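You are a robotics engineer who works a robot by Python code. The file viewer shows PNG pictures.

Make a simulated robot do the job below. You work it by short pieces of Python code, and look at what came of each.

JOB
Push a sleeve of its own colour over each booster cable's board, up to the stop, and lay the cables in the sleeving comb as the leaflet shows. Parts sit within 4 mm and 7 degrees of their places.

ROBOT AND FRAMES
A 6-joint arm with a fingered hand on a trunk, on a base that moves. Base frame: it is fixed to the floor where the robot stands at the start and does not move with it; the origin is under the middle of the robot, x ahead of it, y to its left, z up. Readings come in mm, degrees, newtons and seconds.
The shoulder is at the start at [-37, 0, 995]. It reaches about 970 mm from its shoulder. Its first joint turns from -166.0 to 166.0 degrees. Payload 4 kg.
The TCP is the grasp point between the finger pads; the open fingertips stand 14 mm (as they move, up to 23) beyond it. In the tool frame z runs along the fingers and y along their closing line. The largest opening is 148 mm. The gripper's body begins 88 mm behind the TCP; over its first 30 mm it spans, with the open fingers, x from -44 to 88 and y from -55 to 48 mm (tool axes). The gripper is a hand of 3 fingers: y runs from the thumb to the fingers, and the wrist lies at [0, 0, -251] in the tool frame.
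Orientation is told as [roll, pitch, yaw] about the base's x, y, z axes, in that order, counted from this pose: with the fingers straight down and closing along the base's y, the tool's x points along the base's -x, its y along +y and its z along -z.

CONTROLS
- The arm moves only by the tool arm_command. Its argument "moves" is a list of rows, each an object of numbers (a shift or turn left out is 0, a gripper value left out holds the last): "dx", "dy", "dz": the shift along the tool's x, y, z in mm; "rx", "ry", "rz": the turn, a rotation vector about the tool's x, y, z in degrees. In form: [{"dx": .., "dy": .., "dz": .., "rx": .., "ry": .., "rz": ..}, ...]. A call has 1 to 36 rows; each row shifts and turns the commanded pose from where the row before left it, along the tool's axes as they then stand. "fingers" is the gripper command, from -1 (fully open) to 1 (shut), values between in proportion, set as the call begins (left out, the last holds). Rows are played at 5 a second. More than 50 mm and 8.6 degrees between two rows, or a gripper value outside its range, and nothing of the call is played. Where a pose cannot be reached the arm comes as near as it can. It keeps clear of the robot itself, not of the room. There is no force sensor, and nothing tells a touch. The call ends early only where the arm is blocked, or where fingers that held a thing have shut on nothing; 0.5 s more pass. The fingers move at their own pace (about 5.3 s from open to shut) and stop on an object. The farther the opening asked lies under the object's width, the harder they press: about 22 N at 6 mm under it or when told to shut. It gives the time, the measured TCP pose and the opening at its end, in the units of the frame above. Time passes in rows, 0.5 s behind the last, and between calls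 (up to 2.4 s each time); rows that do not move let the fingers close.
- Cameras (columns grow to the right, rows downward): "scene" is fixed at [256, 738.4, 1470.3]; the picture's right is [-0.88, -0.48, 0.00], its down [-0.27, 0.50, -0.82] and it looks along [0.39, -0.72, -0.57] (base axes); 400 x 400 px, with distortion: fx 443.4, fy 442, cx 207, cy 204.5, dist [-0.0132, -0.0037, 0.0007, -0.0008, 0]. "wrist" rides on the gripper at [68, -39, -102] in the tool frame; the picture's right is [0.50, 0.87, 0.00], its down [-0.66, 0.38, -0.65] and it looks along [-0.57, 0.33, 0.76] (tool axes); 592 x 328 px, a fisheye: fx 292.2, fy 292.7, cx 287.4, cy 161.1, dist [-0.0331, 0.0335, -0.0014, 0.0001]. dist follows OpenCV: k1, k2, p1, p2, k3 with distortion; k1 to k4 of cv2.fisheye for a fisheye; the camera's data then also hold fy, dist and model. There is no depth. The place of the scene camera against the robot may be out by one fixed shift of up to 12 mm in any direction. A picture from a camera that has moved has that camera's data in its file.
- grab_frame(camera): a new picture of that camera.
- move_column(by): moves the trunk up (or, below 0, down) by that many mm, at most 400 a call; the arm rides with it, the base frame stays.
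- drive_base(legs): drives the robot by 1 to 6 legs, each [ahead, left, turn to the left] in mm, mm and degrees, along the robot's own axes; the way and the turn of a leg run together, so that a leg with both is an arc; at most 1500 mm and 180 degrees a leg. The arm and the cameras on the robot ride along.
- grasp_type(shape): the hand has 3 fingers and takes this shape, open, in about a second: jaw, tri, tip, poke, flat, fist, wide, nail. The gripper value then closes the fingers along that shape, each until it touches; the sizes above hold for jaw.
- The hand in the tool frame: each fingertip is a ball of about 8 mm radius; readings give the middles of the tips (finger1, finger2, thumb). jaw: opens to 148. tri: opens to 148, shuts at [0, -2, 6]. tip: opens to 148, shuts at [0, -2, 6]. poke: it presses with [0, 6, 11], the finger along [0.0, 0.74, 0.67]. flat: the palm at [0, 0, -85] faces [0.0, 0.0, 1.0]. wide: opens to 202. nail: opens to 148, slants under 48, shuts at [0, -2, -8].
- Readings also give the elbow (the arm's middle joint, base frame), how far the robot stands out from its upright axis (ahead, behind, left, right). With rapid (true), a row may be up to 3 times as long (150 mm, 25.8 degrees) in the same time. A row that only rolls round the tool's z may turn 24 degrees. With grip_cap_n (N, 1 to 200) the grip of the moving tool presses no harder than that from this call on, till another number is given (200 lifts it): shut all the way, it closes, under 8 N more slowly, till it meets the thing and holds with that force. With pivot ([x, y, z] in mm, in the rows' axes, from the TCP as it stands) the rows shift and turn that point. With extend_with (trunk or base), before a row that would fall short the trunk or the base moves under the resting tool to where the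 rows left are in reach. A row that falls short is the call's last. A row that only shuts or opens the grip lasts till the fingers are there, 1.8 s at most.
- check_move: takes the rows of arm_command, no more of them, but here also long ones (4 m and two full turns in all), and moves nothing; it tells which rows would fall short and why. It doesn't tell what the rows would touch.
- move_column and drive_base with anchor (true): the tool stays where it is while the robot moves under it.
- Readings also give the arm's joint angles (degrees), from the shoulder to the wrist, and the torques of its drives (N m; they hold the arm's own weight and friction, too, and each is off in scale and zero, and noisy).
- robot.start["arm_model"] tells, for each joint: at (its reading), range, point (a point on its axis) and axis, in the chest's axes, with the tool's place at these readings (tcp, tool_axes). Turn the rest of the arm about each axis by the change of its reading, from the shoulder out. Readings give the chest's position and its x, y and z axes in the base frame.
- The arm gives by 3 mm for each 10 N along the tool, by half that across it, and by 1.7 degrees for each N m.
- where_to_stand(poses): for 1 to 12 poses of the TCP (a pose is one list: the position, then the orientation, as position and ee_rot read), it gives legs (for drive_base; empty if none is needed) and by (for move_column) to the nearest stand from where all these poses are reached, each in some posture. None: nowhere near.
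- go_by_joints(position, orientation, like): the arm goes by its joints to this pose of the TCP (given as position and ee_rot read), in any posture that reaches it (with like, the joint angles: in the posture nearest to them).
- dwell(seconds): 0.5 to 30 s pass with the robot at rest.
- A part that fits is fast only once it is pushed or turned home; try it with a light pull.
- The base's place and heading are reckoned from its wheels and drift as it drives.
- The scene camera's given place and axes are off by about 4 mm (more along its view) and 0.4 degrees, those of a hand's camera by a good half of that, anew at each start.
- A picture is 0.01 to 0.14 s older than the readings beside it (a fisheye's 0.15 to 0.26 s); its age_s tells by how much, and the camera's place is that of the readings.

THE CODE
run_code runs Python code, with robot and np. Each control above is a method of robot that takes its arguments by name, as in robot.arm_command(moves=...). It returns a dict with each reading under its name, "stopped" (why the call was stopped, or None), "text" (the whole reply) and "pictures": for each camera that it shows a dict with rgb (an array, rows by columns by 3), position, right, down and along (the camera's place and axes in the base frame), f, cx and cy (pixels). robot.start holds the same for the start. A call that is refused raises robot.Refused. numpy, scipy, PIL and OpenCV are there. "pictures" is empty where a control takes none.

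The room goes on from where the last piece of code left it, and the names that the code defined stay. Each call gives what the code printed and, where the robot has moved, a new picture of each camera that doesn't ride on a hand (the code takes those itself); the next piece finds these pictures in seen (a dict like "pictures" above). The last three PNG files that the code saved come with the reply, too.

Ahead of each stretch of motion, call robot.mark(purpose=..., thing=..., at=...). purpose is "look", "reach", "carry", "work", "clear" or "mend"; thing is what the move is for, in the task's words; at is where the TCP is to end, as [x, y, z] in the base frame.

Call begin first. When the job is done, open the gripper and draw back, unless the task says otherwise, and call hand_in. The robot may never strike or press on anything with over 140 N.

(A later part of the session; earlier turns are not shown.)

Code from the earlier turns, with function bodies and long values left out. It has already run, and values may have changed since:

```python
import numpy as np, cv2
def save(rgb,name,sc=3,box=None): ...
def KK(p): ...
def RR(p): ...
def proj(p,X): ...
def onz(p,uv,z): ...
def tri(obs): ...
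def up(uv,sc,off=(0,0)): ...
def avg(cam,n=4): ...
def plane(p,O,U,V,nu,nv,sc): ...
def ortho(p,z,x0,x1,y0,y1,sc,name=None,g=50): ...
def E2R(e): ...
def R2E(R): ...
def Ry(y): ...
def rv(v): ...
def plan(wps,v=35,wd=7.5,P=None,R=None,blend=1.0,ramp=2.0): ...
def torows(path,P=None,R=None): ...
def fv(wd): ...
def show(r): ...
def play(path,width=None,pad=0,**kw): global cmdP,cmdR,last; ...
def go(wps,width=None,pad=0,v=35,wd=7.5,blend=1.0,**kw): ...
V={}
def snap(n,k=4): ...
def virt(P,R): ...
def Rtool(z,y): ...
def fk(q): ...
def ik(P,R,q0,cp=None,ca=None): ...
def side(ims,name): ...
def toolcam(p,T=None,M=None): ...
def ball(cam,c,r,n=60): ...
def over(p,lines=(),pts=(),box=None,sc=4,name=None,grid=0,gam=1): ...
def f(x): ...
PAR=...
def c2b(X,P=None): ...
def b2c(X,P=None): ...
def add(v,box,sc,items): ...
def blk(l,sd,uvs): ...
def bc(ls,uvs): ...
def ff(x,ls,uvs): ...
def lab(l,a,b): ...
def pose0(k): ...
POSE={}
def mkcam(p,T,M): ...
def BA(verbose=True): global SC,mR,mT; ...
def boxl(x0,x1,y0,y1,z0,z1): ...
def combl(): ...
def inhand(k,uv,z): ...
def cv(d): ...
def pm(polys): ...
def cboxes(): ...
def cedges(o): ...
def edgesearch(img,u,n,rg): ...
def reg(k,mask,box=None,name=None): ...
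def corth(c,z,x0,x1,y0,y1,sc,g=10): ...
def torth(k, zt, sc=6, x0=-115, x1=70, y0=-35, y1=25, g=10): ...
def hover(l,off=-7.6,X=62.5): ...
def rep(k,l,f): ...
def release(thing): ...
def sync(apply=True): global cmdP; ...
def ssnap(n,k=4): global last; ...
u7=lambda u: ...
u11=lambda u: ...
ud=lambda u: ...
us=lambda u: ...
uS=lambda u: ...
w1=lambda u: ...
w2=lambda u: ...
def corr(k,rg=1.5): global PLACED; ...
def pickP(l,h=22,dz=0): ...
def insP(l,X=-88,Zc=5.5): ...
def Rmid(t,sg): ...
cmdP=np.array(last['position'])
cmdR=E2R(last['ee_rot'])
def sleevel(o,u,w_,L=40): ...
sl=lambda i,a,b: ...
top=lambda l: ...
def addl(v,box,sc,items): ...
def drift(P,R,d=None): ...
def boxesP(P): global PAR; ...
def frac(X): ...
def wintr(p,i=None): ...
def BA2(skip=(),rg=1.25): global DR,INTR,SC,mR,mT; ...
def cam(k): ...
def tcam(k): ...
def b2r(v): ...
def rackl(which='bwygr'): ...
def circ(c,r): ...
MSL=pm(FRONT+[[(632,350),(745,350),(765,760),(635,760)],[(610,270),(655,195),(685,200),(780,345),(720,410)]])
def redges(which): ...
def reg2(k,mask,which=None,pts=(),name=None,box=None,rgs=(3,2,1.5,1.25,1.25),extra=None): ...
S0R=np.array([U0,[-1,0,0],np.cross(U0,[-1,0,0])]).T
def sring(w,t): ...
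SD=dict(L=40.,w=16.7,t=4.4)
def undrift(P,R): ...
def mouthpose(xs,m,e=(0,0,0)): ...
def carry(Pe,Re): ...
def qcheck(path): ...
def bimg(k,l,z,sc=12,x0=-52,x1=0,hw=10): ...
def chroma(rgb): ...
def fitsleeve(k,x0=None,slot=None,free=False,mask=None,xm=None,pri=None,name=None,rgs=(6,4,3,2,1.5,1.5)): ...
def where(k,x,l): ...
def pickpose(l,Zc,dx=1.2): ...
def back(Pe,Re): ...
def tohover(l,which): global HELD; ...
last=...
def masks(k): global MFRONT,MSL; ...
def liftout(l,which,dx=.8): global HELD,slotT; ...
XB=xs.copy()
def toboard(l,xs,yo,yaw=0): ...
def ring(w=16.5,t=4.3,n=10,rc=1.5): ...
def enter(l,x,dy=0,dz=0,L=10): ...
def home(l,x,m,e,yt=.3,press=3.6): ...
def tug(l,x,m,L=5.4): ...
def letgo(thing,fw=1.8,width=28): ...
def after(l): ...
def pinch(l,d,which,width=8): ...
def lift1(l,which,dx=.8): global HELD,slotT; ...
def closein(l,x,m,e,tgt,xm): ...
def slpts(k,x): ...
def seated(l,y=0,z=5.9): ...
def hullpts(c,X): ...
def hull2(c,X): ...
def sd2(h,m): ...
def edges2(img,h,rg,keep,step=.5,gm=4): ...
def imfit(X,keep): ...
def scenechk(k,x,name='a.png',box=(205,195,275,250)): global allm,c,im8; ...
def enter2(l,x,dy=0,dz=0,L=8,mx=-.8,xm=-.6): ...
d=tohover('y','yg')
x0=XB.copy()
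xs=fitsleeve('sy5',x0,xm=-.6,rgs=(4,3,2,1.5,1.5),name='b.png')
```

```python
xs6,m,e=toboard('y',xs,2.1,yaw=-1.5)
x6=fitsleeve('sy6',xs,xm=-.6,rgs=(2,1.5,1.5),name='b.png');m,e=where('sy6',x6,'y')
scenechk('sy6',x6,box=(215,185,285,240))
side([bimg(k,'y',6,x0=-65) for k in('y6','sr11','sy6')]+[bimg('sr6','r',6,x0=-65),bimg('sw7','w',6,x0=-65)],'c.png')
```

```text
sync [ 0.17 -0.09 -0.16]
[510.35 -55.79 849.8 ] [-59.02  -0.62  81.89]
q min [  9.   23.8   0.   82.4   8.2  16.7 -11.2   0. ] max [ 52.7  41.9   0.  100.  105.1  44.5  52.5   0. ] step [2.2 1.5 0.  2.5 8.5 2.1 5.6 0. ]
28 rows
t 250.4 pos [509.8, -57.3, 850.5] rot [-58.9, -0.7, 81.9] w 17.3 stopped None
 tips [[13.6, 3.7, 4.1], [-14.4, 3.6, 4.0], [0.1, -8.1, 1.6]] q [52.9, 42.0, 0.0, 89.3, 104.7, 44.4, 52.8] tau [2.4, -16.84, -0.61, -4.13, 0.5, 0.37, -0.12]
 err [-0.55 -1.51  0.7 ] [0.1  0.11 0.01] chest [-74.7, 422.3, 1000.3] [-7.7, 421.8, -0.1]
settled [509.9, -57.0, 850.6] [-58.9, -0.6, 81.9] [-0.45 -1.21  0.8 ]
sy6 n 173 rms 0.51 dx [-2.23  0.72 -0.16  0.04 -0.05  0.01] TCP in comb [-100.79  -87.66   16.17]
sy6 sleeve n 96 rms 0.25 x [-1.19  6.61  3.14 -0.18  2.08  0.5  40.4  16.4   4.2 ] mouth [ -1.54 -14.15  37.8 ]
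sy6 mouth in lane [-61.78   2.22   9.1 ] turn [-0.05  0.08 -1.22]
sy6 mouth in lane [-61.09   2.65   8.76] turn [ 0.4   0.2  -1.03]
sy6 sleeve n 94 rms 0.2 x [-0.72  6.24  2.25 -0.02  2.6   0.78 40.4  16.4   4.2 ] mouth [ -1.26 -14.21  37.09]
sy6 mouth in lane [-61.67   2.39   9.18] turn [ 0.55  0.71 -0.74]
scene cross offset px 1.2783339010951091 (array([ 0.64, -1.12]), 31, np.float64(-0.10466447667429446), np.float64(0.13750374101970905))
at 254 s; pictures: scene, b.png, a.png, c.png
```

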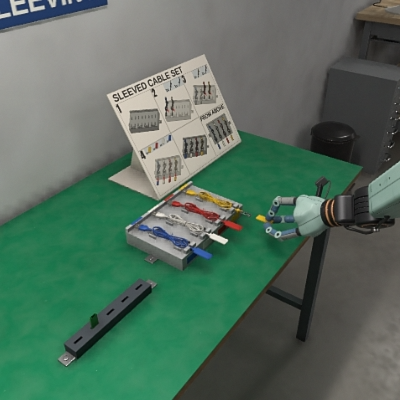

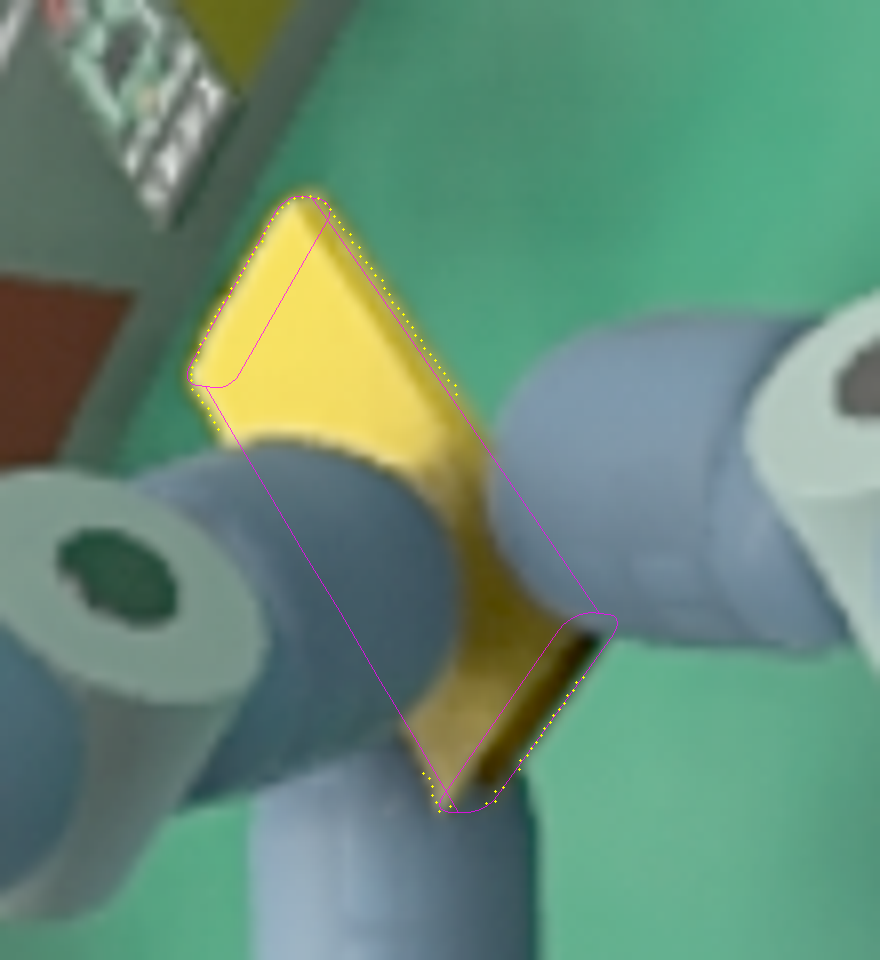

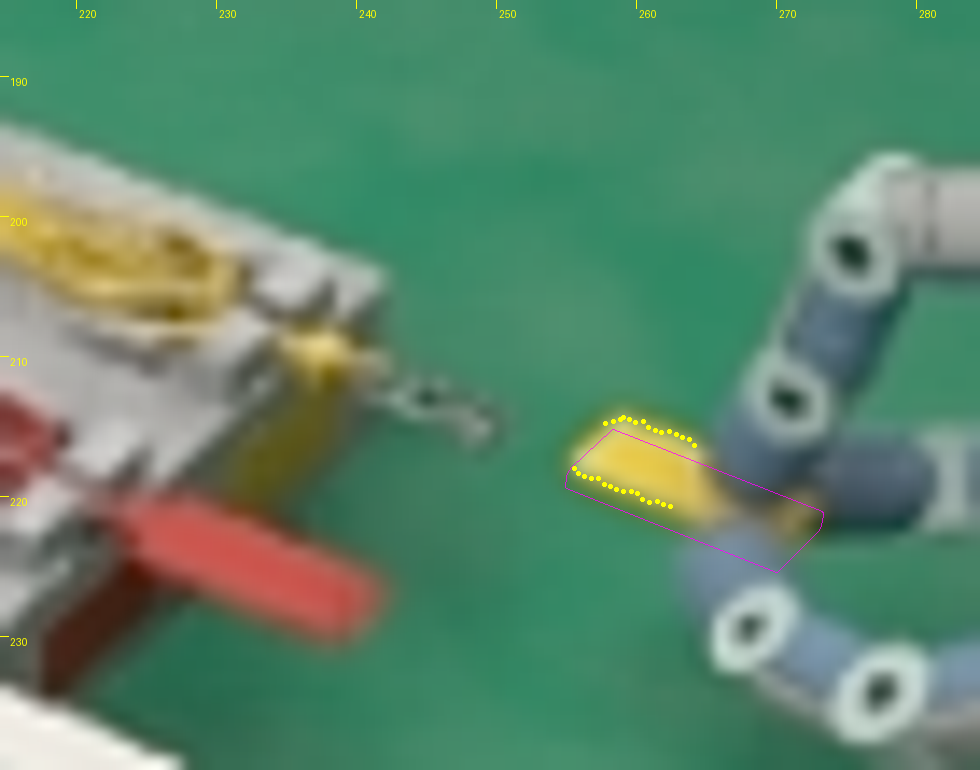

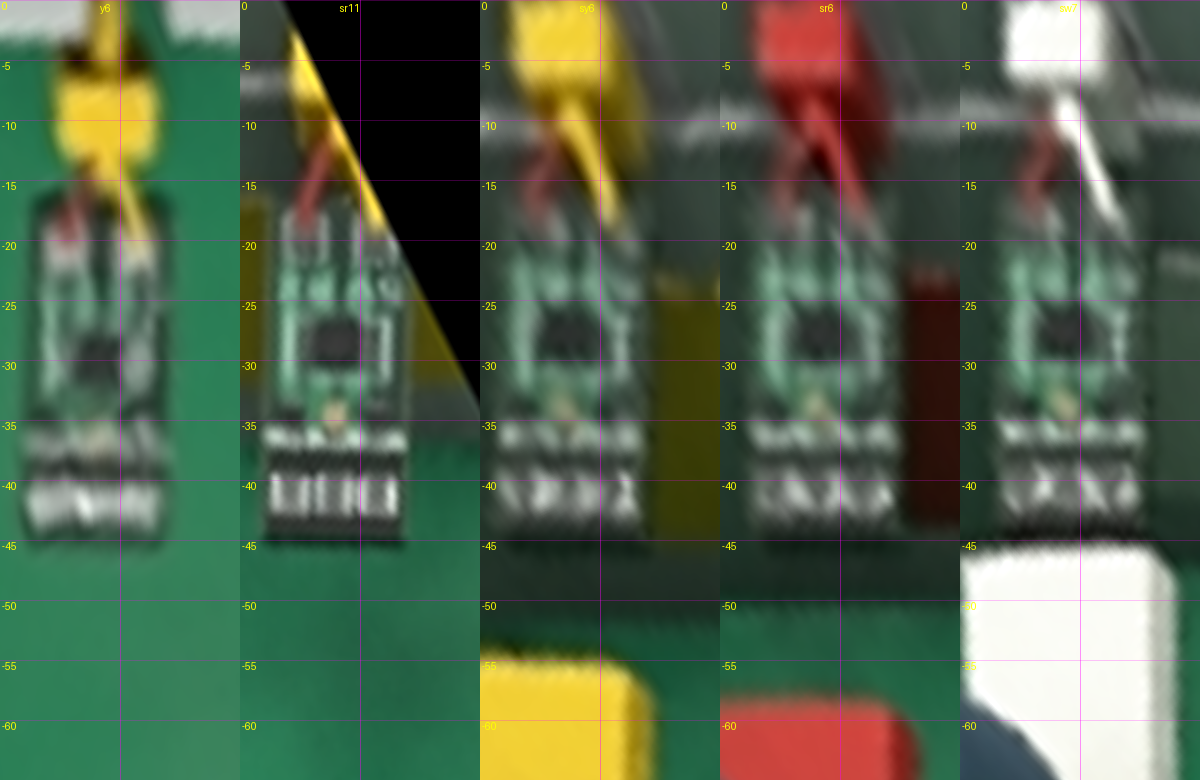

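```python
r_=imfit(seated('r',y=-.8)+cv([-1.2,0,0]),lambda u:u[:,0]>229);print('red seated',r_[0]@[.36,-.93],r_)
x6=fitsl2('sy6',x6,xm=-.6,mx=-.9,rgs=(2,1.5));m,e=where('sy6',x6,'y')
def closein2(l,x,m,e,tgt,xm,mx):
    k='s'+l+'7';d=np.array(tgt)-m;M=S0R@rv(x[3:6]);piv=x[:3]+x[6]*M[:,0];R=rv(b2r(-.8*e))@cmdR;P0=cmdP+cmdR@piv-R@piv
    go([(P0+b2r([d[0]*.4,d[1],d[2]]),R),(P0+b2r(d),R)],v=4,blend=.5)
    ssnap(k);reg2(k,MSL);x7=fitsl2(k,x,xm=xm,mx=mx,pri=(x,[.3,.5,.5,1,3,1]),rgs=(2,1.5),name='b.png');m,e=where(k,x7,l);return x7,m,e
x7,m,e=closein2('y',x6,m,np.zeros(3),[-47.5,2.0,5.7],-.6,-.9)
scenechk('sy7',x7,box=(215,185,285,240))
side([bimg(k,'y',6,x0=-60) for k in('sy6','sy7')]+[bimg('sr7','r',6,x0=-60),bimg('sw7','w',6,x0=-60)],'c.png')
```

```text
red seated 0.5059795289147871 (array([-0.18, -0.62]), 60, np.float64(-0.10692128691949393), np.float64(0.25566419133718965))
sy6 sleeve n 95 rms 0.23 x [-0.37  5.97  1.59 -0.5   2.83  0.78 40.4  16.4   4.2 ] mouth [ -0.91 -14.33  36.52]
sy6 mouth in lane [-62.11   2.04   9.57] turn [ 0.07  0.94 -0.75]
6 rows
t 257.0 pos [525.2, -58.8, 846.6] rot [-58.9, -0.6, 81.9] w 17.3 stopped None
 tips [[13.6, 3.7, 4.1], [-14.4, 3.6, 4.0], [0.1, -8.1, 1.6]] q [51.7, 43.5, 0.0, 86.6, 104.5, 43.2, 54.0] tau [2.71, -16.98, -0.72, -4.12, 0.52, 0.33, -0.12]
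 err [ 0.34 -1.31  0.65] [-0.    0.12  0.01] chest [-74.7, 422.4, 1000.3] [-7.7, 421.8, -0.1]
settled [525.1, -58.9, 846.6] [-58.9, -0.6, 81.9] [ 0.24 -1.41  0.65]
sy7 n 181 rms 0.48 dx [-1.46  1.69 -0.37  0.01 -0.04  0.01] TCP in comb [-86.19 -87.66  11.81]
sy7 sleeve n 94 rms 0.26 x [-0.38  5.97  1.62 -0.44  2.77  0.76 40.4  16.4   4.2 ] mouth [ -0.91 -14.37  36.52]
sy7 mouth in lane [-47.49   2.02   5.21] turn [ 0.11  0.94 -0.8 ]
scene cross offset px 0.8713831608836654 (array([ 0.16, -0.87]), 32, np.float64(-0.06286477916317007), np.float64(0.1699989261821752))
at 260 s; pictures: scene, b.png, a.png, c.png
```

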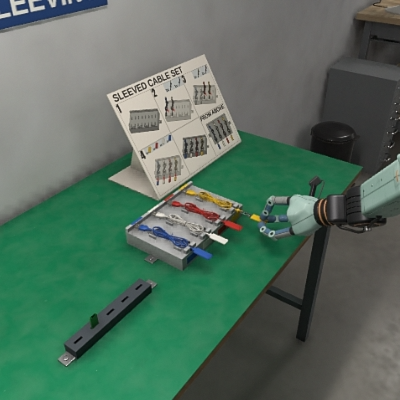

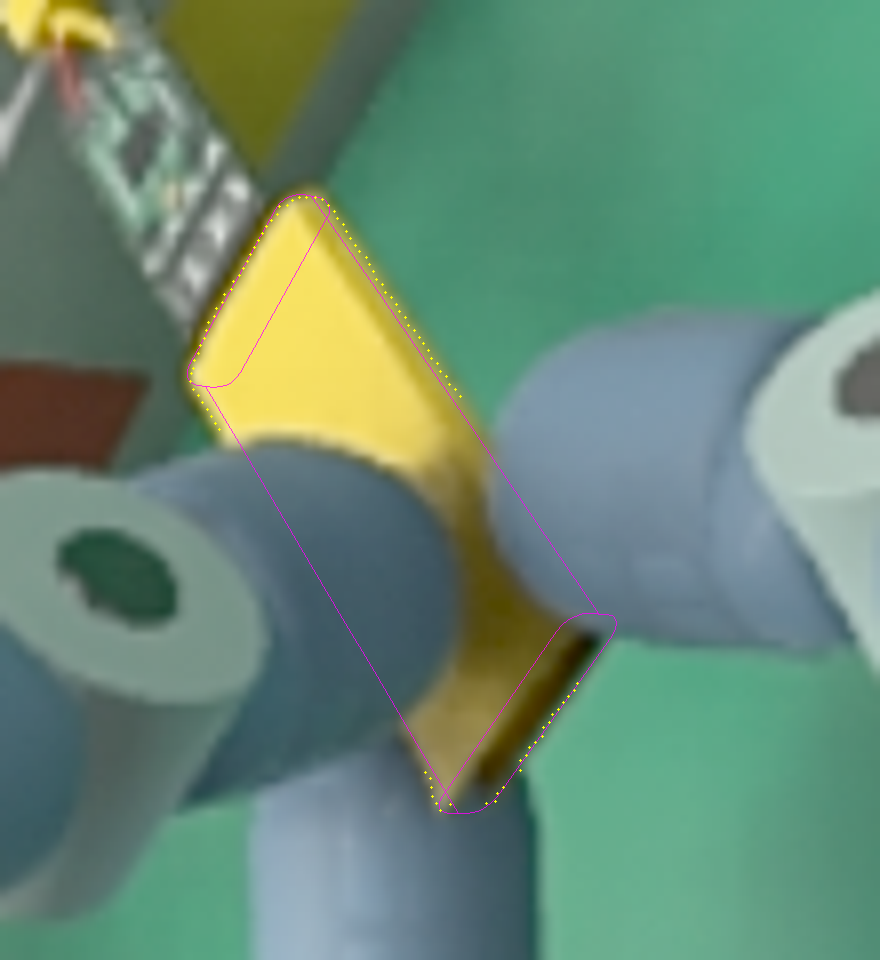

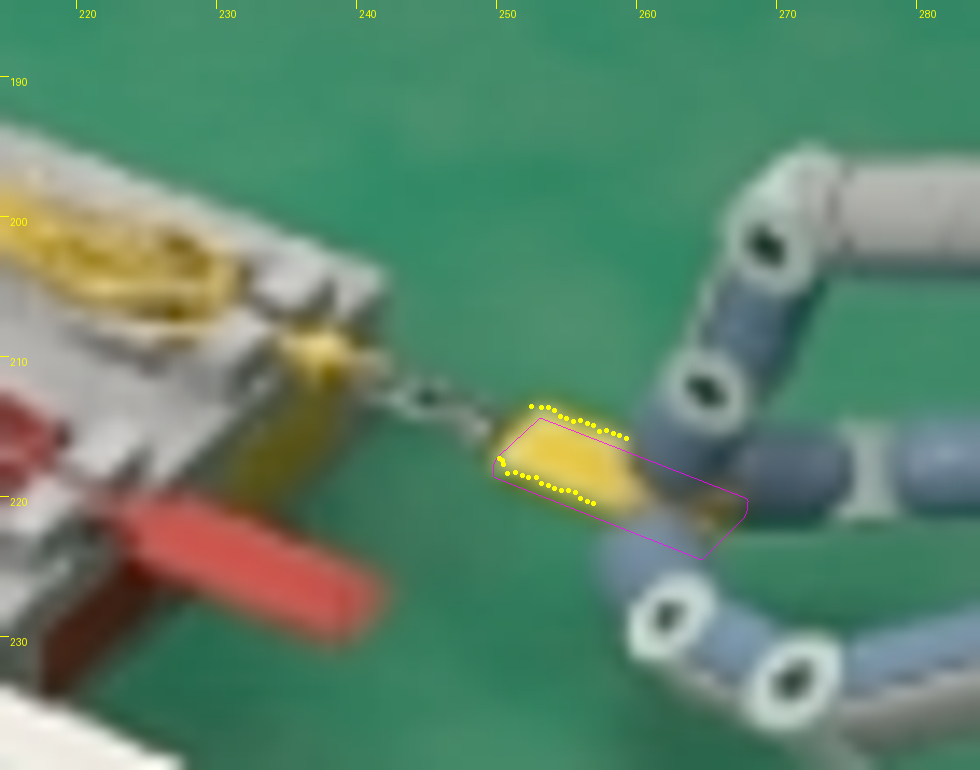

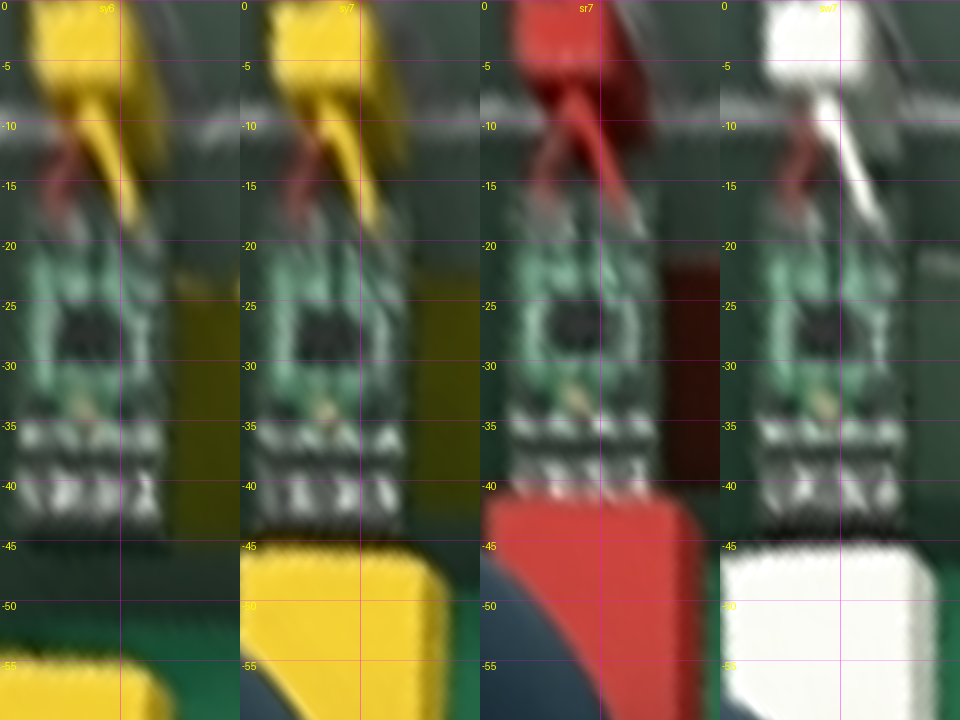

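```python
x8,m,e=enter2('y',x7,dy=0,dz=.3,L=10,mx=-.9)
```

```text
4 rows
t 261.1 pos [534.7, -58.8, 845.3] rot [-58.9, -0.4, 82.1] w 17.3 stopped None
 tips [[13.6, 3.7, 4.1], [-14.4, 3.6, 4.0], [0.1, -8.1, 1.6]] q [51.0, 44.1, 0.0, 84.9, 104.0, 42.5, 55.3] tau [2.64, -17.23, -0.82, -4.23, 0.48, 0.27, -0.09]
 err [-0.1  -0.17 -0.96] [-0.2   0.15  0.21] chest [-74.7, 422.4, 1000.3] [-7.7, 421.8, -0.1]
settled [534.5, -58.7, 845.1] [-58.9, -0.5, 82.0] [-0.3  -0.07 -1.16]
sy8 n 187 rms 0.51 dx [-1.2   1.3   0.05  0.01 -0.03  0.02] TCP in comb [-76.26 -86.95  11.67]
sy8 sleeve n 97 rms 0.22 x [-0.35  5.95  1.48 -0.46  3.01  0.82 40.4  16.4   4.2 ] mouth [ -0.92 -14.24  36.46]
sy8 mouth in lane [-37.67   2.8    5.01] turn [ 0.04  1.15 -0.65]
at 263 s; pictures: scene, b.png, c.png
```

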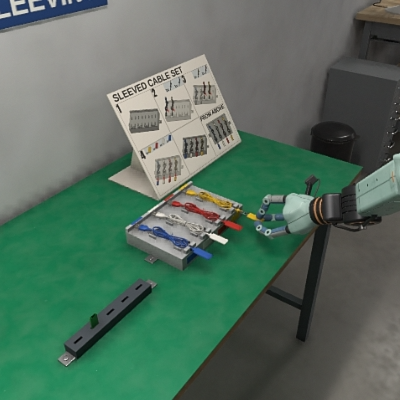

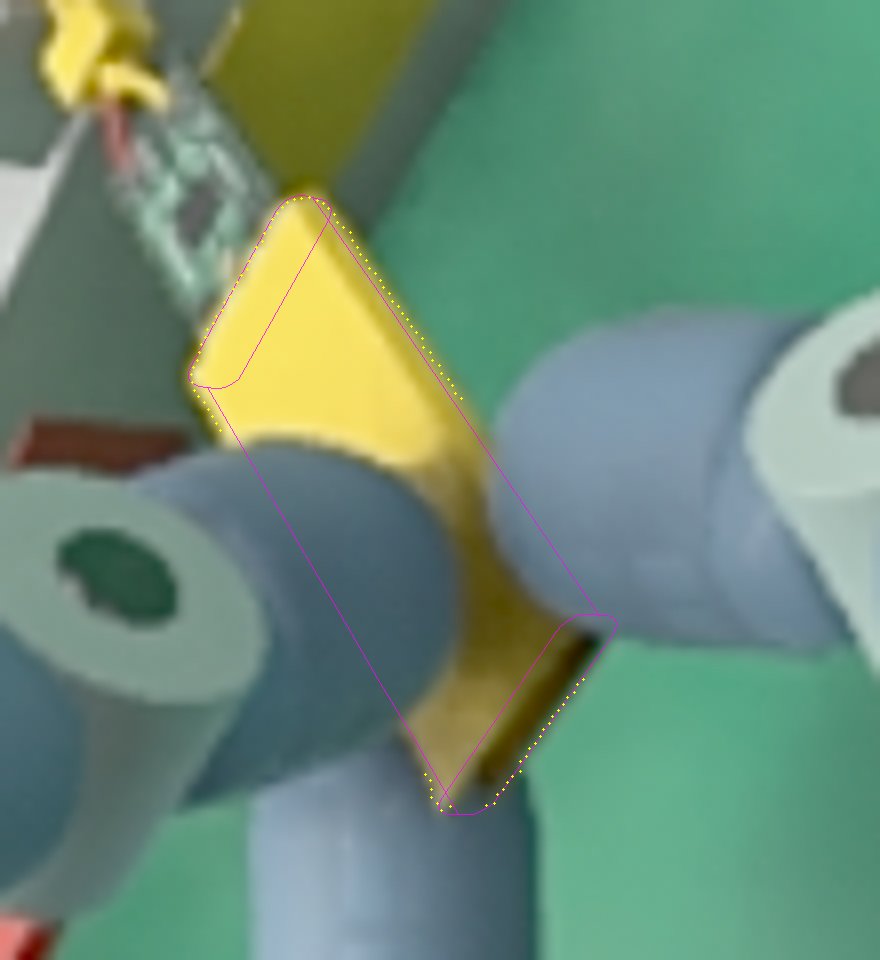

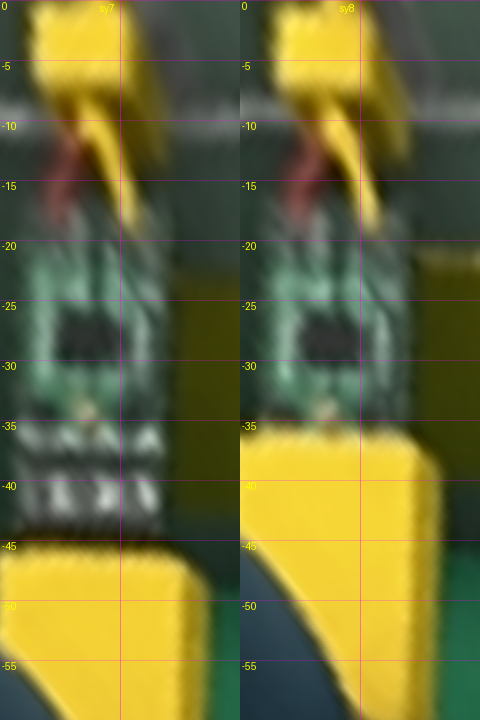

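```python
x9,m=home('y',x8,m+[0,0,.2],e,yt=.7)
```

```text
12 rows
t 267.3 pos [565.4, -65.3, 847.1] rot [-58.9, -0.6, 82.4] w 17.7 stopped None
 tips [[13.6, 3.7, 4.1], [-14.4, 3.6, 4.0], [0.1, -8.1, 1.6]] q [49.3, 47.2, 0.0, 77.6, 100.2, 40.5, 61.4] tau [0.92, -18.58, -0.93, -5.5, 0.88, 0.53, -0.11]
 err [-1.6  -0.64  0.21] [ 0.03  0.12 -0.01] chest [-75.2, 422.5, 1000.2] [-7.8, 421.8, -0.1]
settled [565.4, -65.3, 847.0] [-58.7, -0.7, 82.5] [-1.6  -0.64  0.11]
sy9 n 197 rms 0.45 dx [-1.05  1.36 -0.09 -0.02 -0.06  0.01] TCP in comb [-44.76 -89.88  12.23]
[[13.6, 3.7, 4.1], [-14.1, 5.6, 3.6], [0.1, -8.1, 1.6]] [0.86, -18.55, -0.81, -5.61, 0.79, 0.53, -0.06]
sy9 sleeve n 90 rms 0.38 x [-0.46  5.9   2.24  0.95  6.04  3.66 40.4  16.4   4.2 ] mouth [ -3.07 -12.4   38.16]
sy9 mouth in lane [-5.65  2.33  3.08] turn [1.56 4.22 2.65]
at 269 s; pictures: scene, b.png, c.png
```

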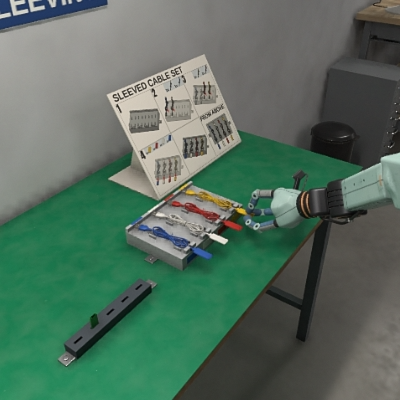

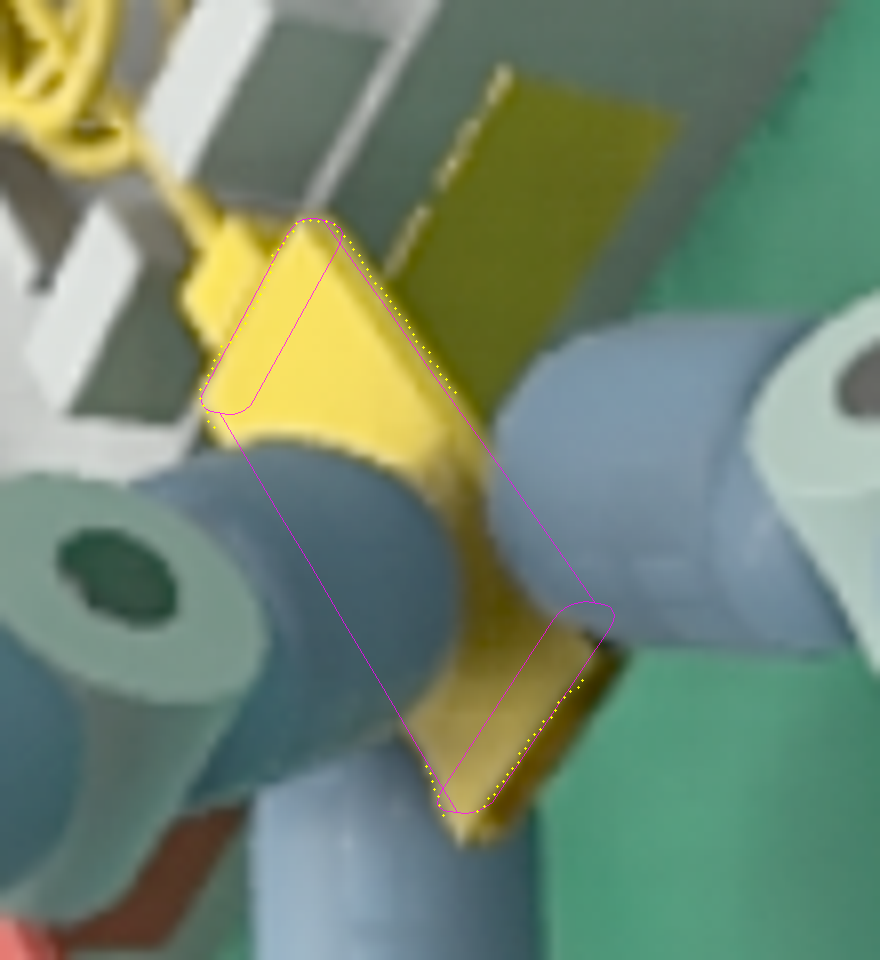

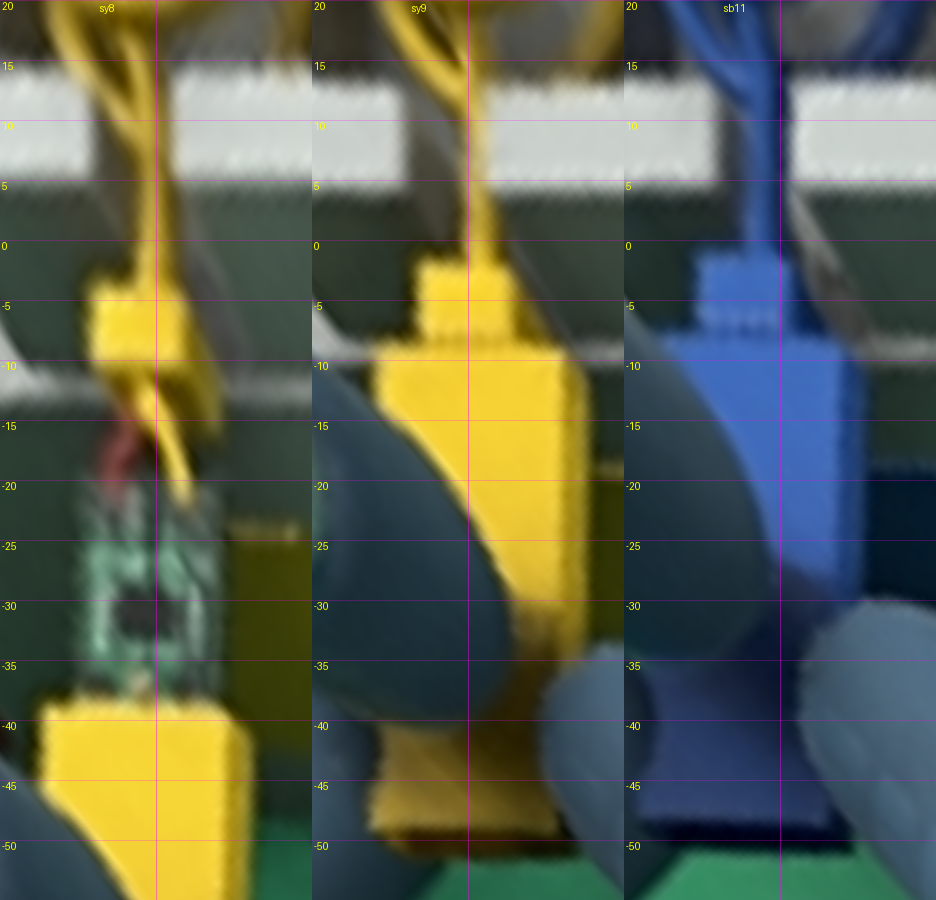

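```python
m=tug('y',x8,np.array([-8.6,.5,5.5]),L=7.2)
```

```text
4 rows
t 271.8 pos [559.1, -66.1, 846.3] rot [-58.9, -0.5, 82.4] w 17.7 stopped None
 tips [[13.6, 3.7, 4.1], [-13.0, 4.9, 3.9], [0.1, -8.1, 1.6]] q [49.7, 46.8, 0.0, 78.8, 100.8, 41.1, 60.2] tau [3.06, -17.9, -0.8, -4.47, 0.44, 0.34, -0.05]
 err [-0.71 -2.01 -0.58] [-0.07  0.13 -0.01] chest [-74.6, 422.4, 1000.3] [-7.7, 421.8, -0.1]
settled [558.9, -66.1, 846.4] [-58.9, -0.5, 82.4] [-0.91 -2.01 -0.48]
sy10 n 203 rms 0.48 dx [-0.68  1.43 -0.62 -0.01 -0.01  0.04] TCP in comb [-50.72 -90.61  11.74]
sy10 sleeve n 98 rms 0.27 x [-0.29  5.83  1.3  -0.49  2.61  1.17 40.4  16.4   4.2 ] mouth [ -1.11 -14.6   36.15]
sy10 mouth in lane [-12.22  -0.4    5.53] turn [0.03 0.78 0.11]
at 273 s; pictures: scene, c.png
```

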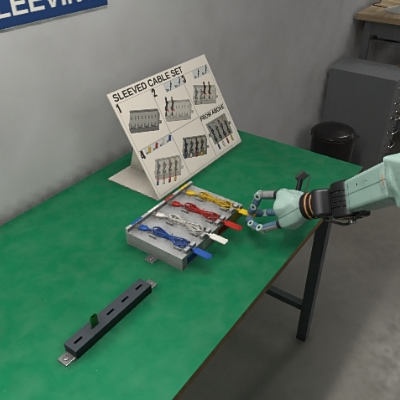

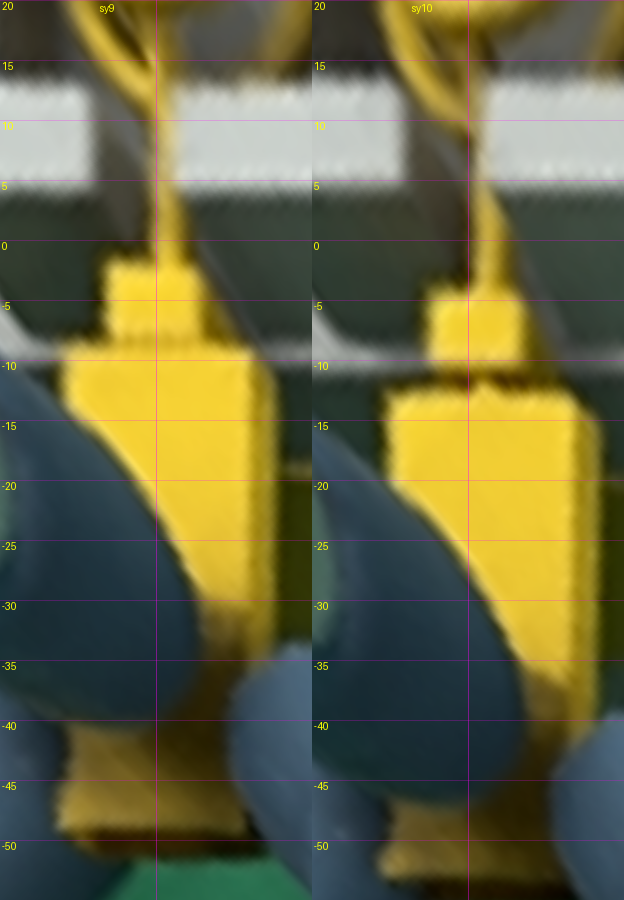

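```python
am=robot.start['arm_model']
def jac(q,r=None):
    r=r or last;C=np.array(r['chest axes']).T;Rm=np.eye(3);t=np.zeros(3);A=[];Pt=[]
    for i in range(7):
        a=np.array(am['axis'][i]);p=np.array(am['point'][i]);A.append(C@Rm@a);Pt.append(C@(Rm@p+t))
        Ri=rv(a*(q[i]-am['at'][i]));t=Rm@(p-Ri@p)+t;Rm=Rm@Ri
    T=C@(Rm@np.array(am['tcp'])+t);return np.array([np.cross(a,T-p) for a,p in zip(A,Pt)])/1000@rv([0,0,PAR['yaw']])
def force(q,dt):
    J=jac(q);w=1/np.array([.15,.5,1e3,.2,.04,.04,.04]);return np.linalg.lstsq(J*w[:,None],np.array(dt)*w,rcond=None)[0]
print(jac(V['sy9']['q']))
A=np.array
print('r butt',force(V['sr8a']['q'],A([-0.26,-17.58,-0.6,-5.16,0.83,0.84,-0.1])-[2.5,-16.4,-0.81,-4.09,0.4,0.35,-0.09]))
print('r home',force(V['sr9']['q'],A([0.16,-18.2,-0.83,-5.52,0.75,0.78,-0.09])-[2.5,-17.06,-0.66,-4.11,0.38,0.39,-0.12]))
print('y home',force(V['sy9']['q'],A([0.89,-18.56,-0.87,-5.55,0.83,0.53,-0.09])-[2.7,-17.9,-0.82,-4.3,0.48,0.3,-0.09]))
T=np.mean([robot.grab_frame(camera='scene')['joint torques'] for _ in range(6)],0) if 'joint torques' in robot.grab_frame(camera='scene') else last['joint torques'];print(T)
print('y pull',force(V['sy10']['q'],A(T)-[2.7,-17.9,-0.82,-4.3,0.48,0.3,-0.09]))
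side([over(cam(q),box=(235,70,285,120),sc=9,gam=.9) for q in('sy9','sy10','sr9','sr10')],'a.png')
side([over(cam(q),box=(235,70,285,120),sc=9,gam=.9) for q in('sb11','sb13','sw9','sw10')],'b.png')
save(V['sy10']['rgb'],'w.png',2.5)
```

```text
[[-0.41 -0.68  0.1 ]
 [-0.17  0.   -0.76]
 [ 0.    0.    0.  ]
 [-0.27  0.16 -0.44]
 [ 0.07 -0.08  0.12]
 [ 0.07  0.22  0.1 ]
 [-0.   -0.   -0.  ]]
r butt [ 7.24  0.06 -1.07]
r home [ 6.64 -0.15 -0.87]
y home [ 4.92 -0.33 -0.29]
[2.71, -18.0, -0.7, -4.41, 0.48, 0.29, -0.06]
y pull [ 0.07 -0.06  0.01]
at 275 s; pictures: a.png, b.png, w.png
```

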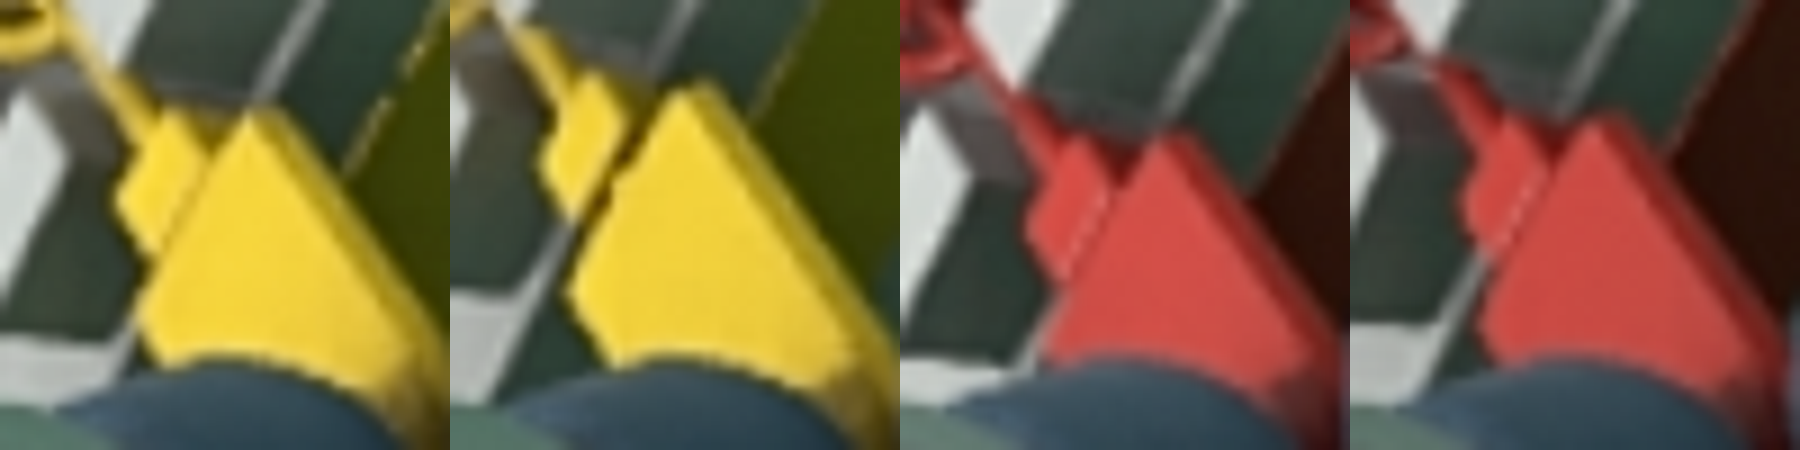

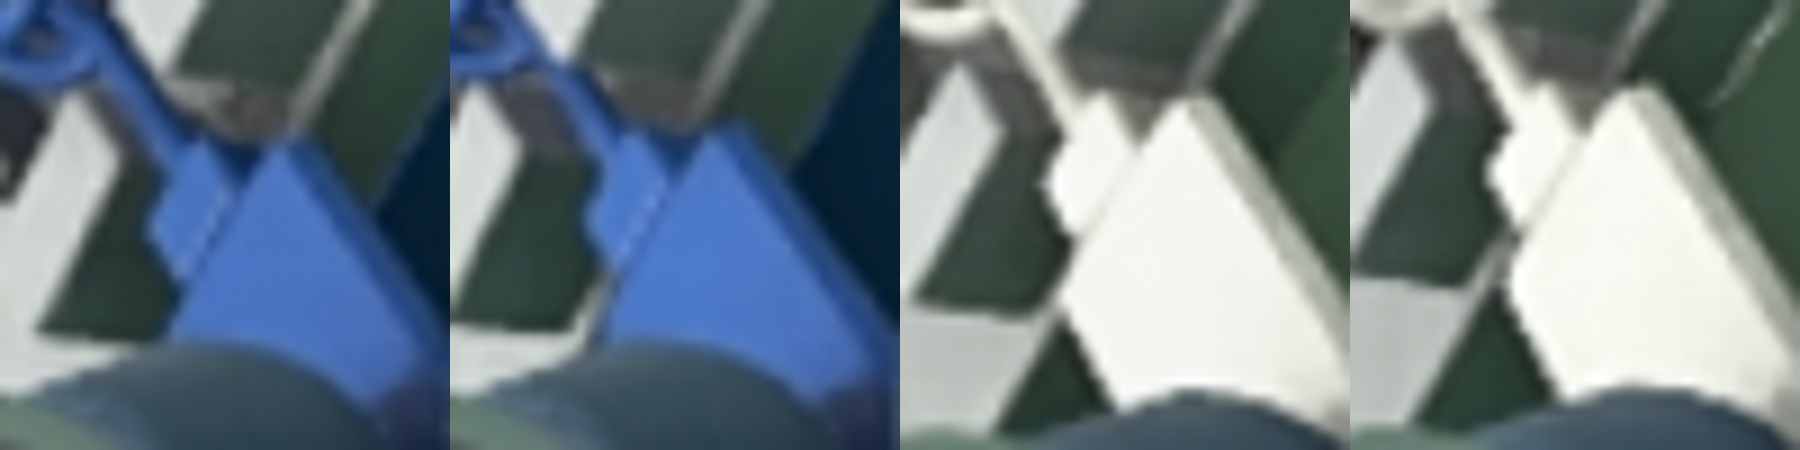

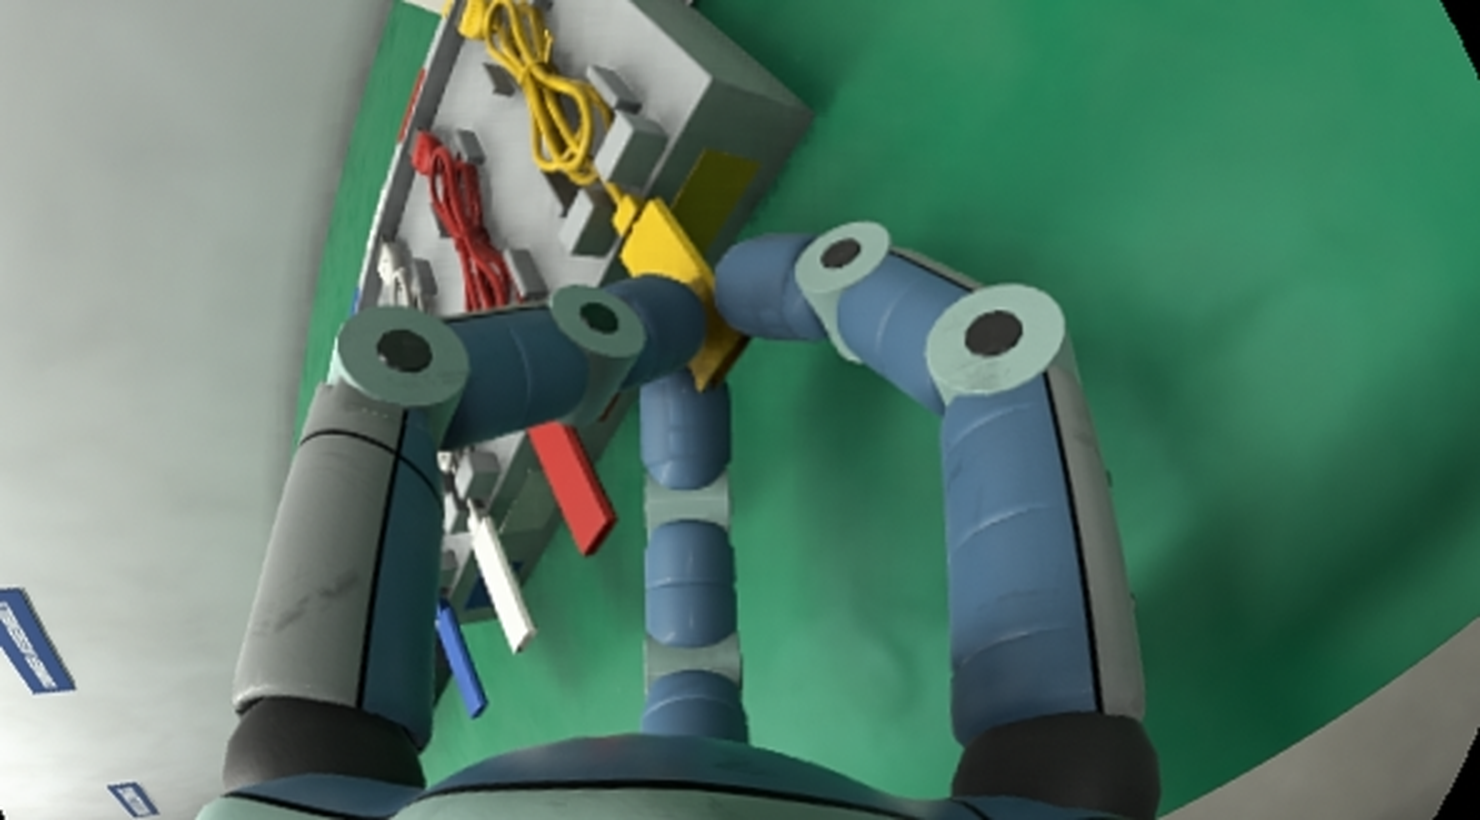

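```python
T0=np.array(T)
def tq(n=6): return np.mean([robot.grab_frame(camera='scene')['joint torques'] for _ in range(n)],0)
for q in('sy9','sy10'): V[q+'a']=V[q];POSE[q+'a']=POSE[q]
P0=cmdP.copy();robot.mark(purpose='work',thing='yellow sleeve',at=(P0+b2r([8,0,0])).round().tolist())
play([(P0+b2r([s,.7*min(1,s/4),.1]),cmdR) for s in(2,4.5,7,9,10.7)])
ssnap('sy9');reg2('sy9',MSL);T=tq();print('F',force(last['joint angles'],T-T0))
side([bimg(q,l,8,x0=-55,x1=20,hw=11,sc=12) for q,l in(('sy9a','y'),('sy10a','y'),('sy9','y'),('sr9','r'),('sb11','b'))],'c.png')
```

```text
5 rows
t 276.5 pos [566.8, -66.1, 846.5] rot [-58.8, -0.6, 82.4] w 17.5 stopped None
 tips [[13.6, 3.7, 4.1], [-14.0, 4.9, 4.5], [0.1, -8.1, 1.6]] q [49.1, 47.4, 0.0, 77.2, 100.0, 40.3, 61.7] tau [-0.5, -18.92, -0.7, -6.09, 0.88, 0.61, 0.01]
 err [-3.72 -1.49 -0.49] [ 0.04  0.22 -0.01] chest [-75.3, 422.3, 1001.2] [-7.8, 421.8, -0.1]
settled [567.0, -66.0, 846.4] [-58.8, -0.6, 82.4] [-3.52 -1.39 -0.59]
sy9 n 200 rms 0.45 dx [-1.8   1.45 -0.52 -0.02 -0.01  0.04] TCP in comb [-43.05 -90.05  11.88]
Traceback (most recent call last):
  File "code102", line 6, in <module>
    ssnap('sy9');reg2('sy9',MSL);T=tq();print('F',force(last['joint angles'],T-T0))
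                                   ~~^^
  File "code102", line 2, in tq
    def tq(n=6): return np.mean([robot.grab_frame(camera='scene')['joint torques'] for _ in range(n)],0)
                                 ~~~~~~~~~~~~~~~~~~~~~~~~~~~~~~~~^^^^^^^^^^^^^^^^^
KeyError: 'joint torques'
at 278 s; pictures: scene
```

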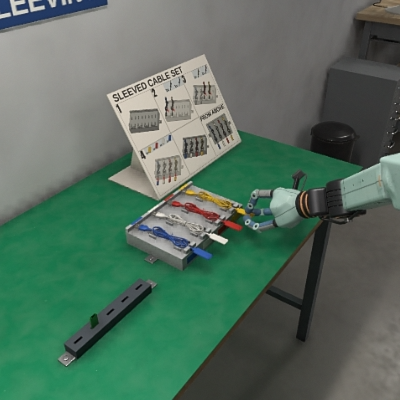

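```python
T=np.array(last['joint torques']);print(T,'F',force(last['joint angles'],T-T0),force(last['joint angles'],A([-0.5, -18.92, -0.7, -6.09, 0.88, 0.61, 0.01])-T0))
side([bimg(q,l,8,x0=-55,x1=20,hw=11,sc=12) for q,l in(('sy9a','y'),('sy10a','y'),('sy9','y'),('sr9','r'),('sb11','b'))],'c.png')
side([over(cam(q),box=(230,60,320,180),sc=6,gam=.8,grid=10) for q in('sy9a','sy10a','sy9')],'a.png')
```

```text
[ -0.49 -19.31  -0.66  -5.89   0.91   0.68  -0.03] F [ 7.52  0.01 -0.97] [ 7.89 -0.23 -1.36]
at 278 s; pictures: c.png, a.png
```

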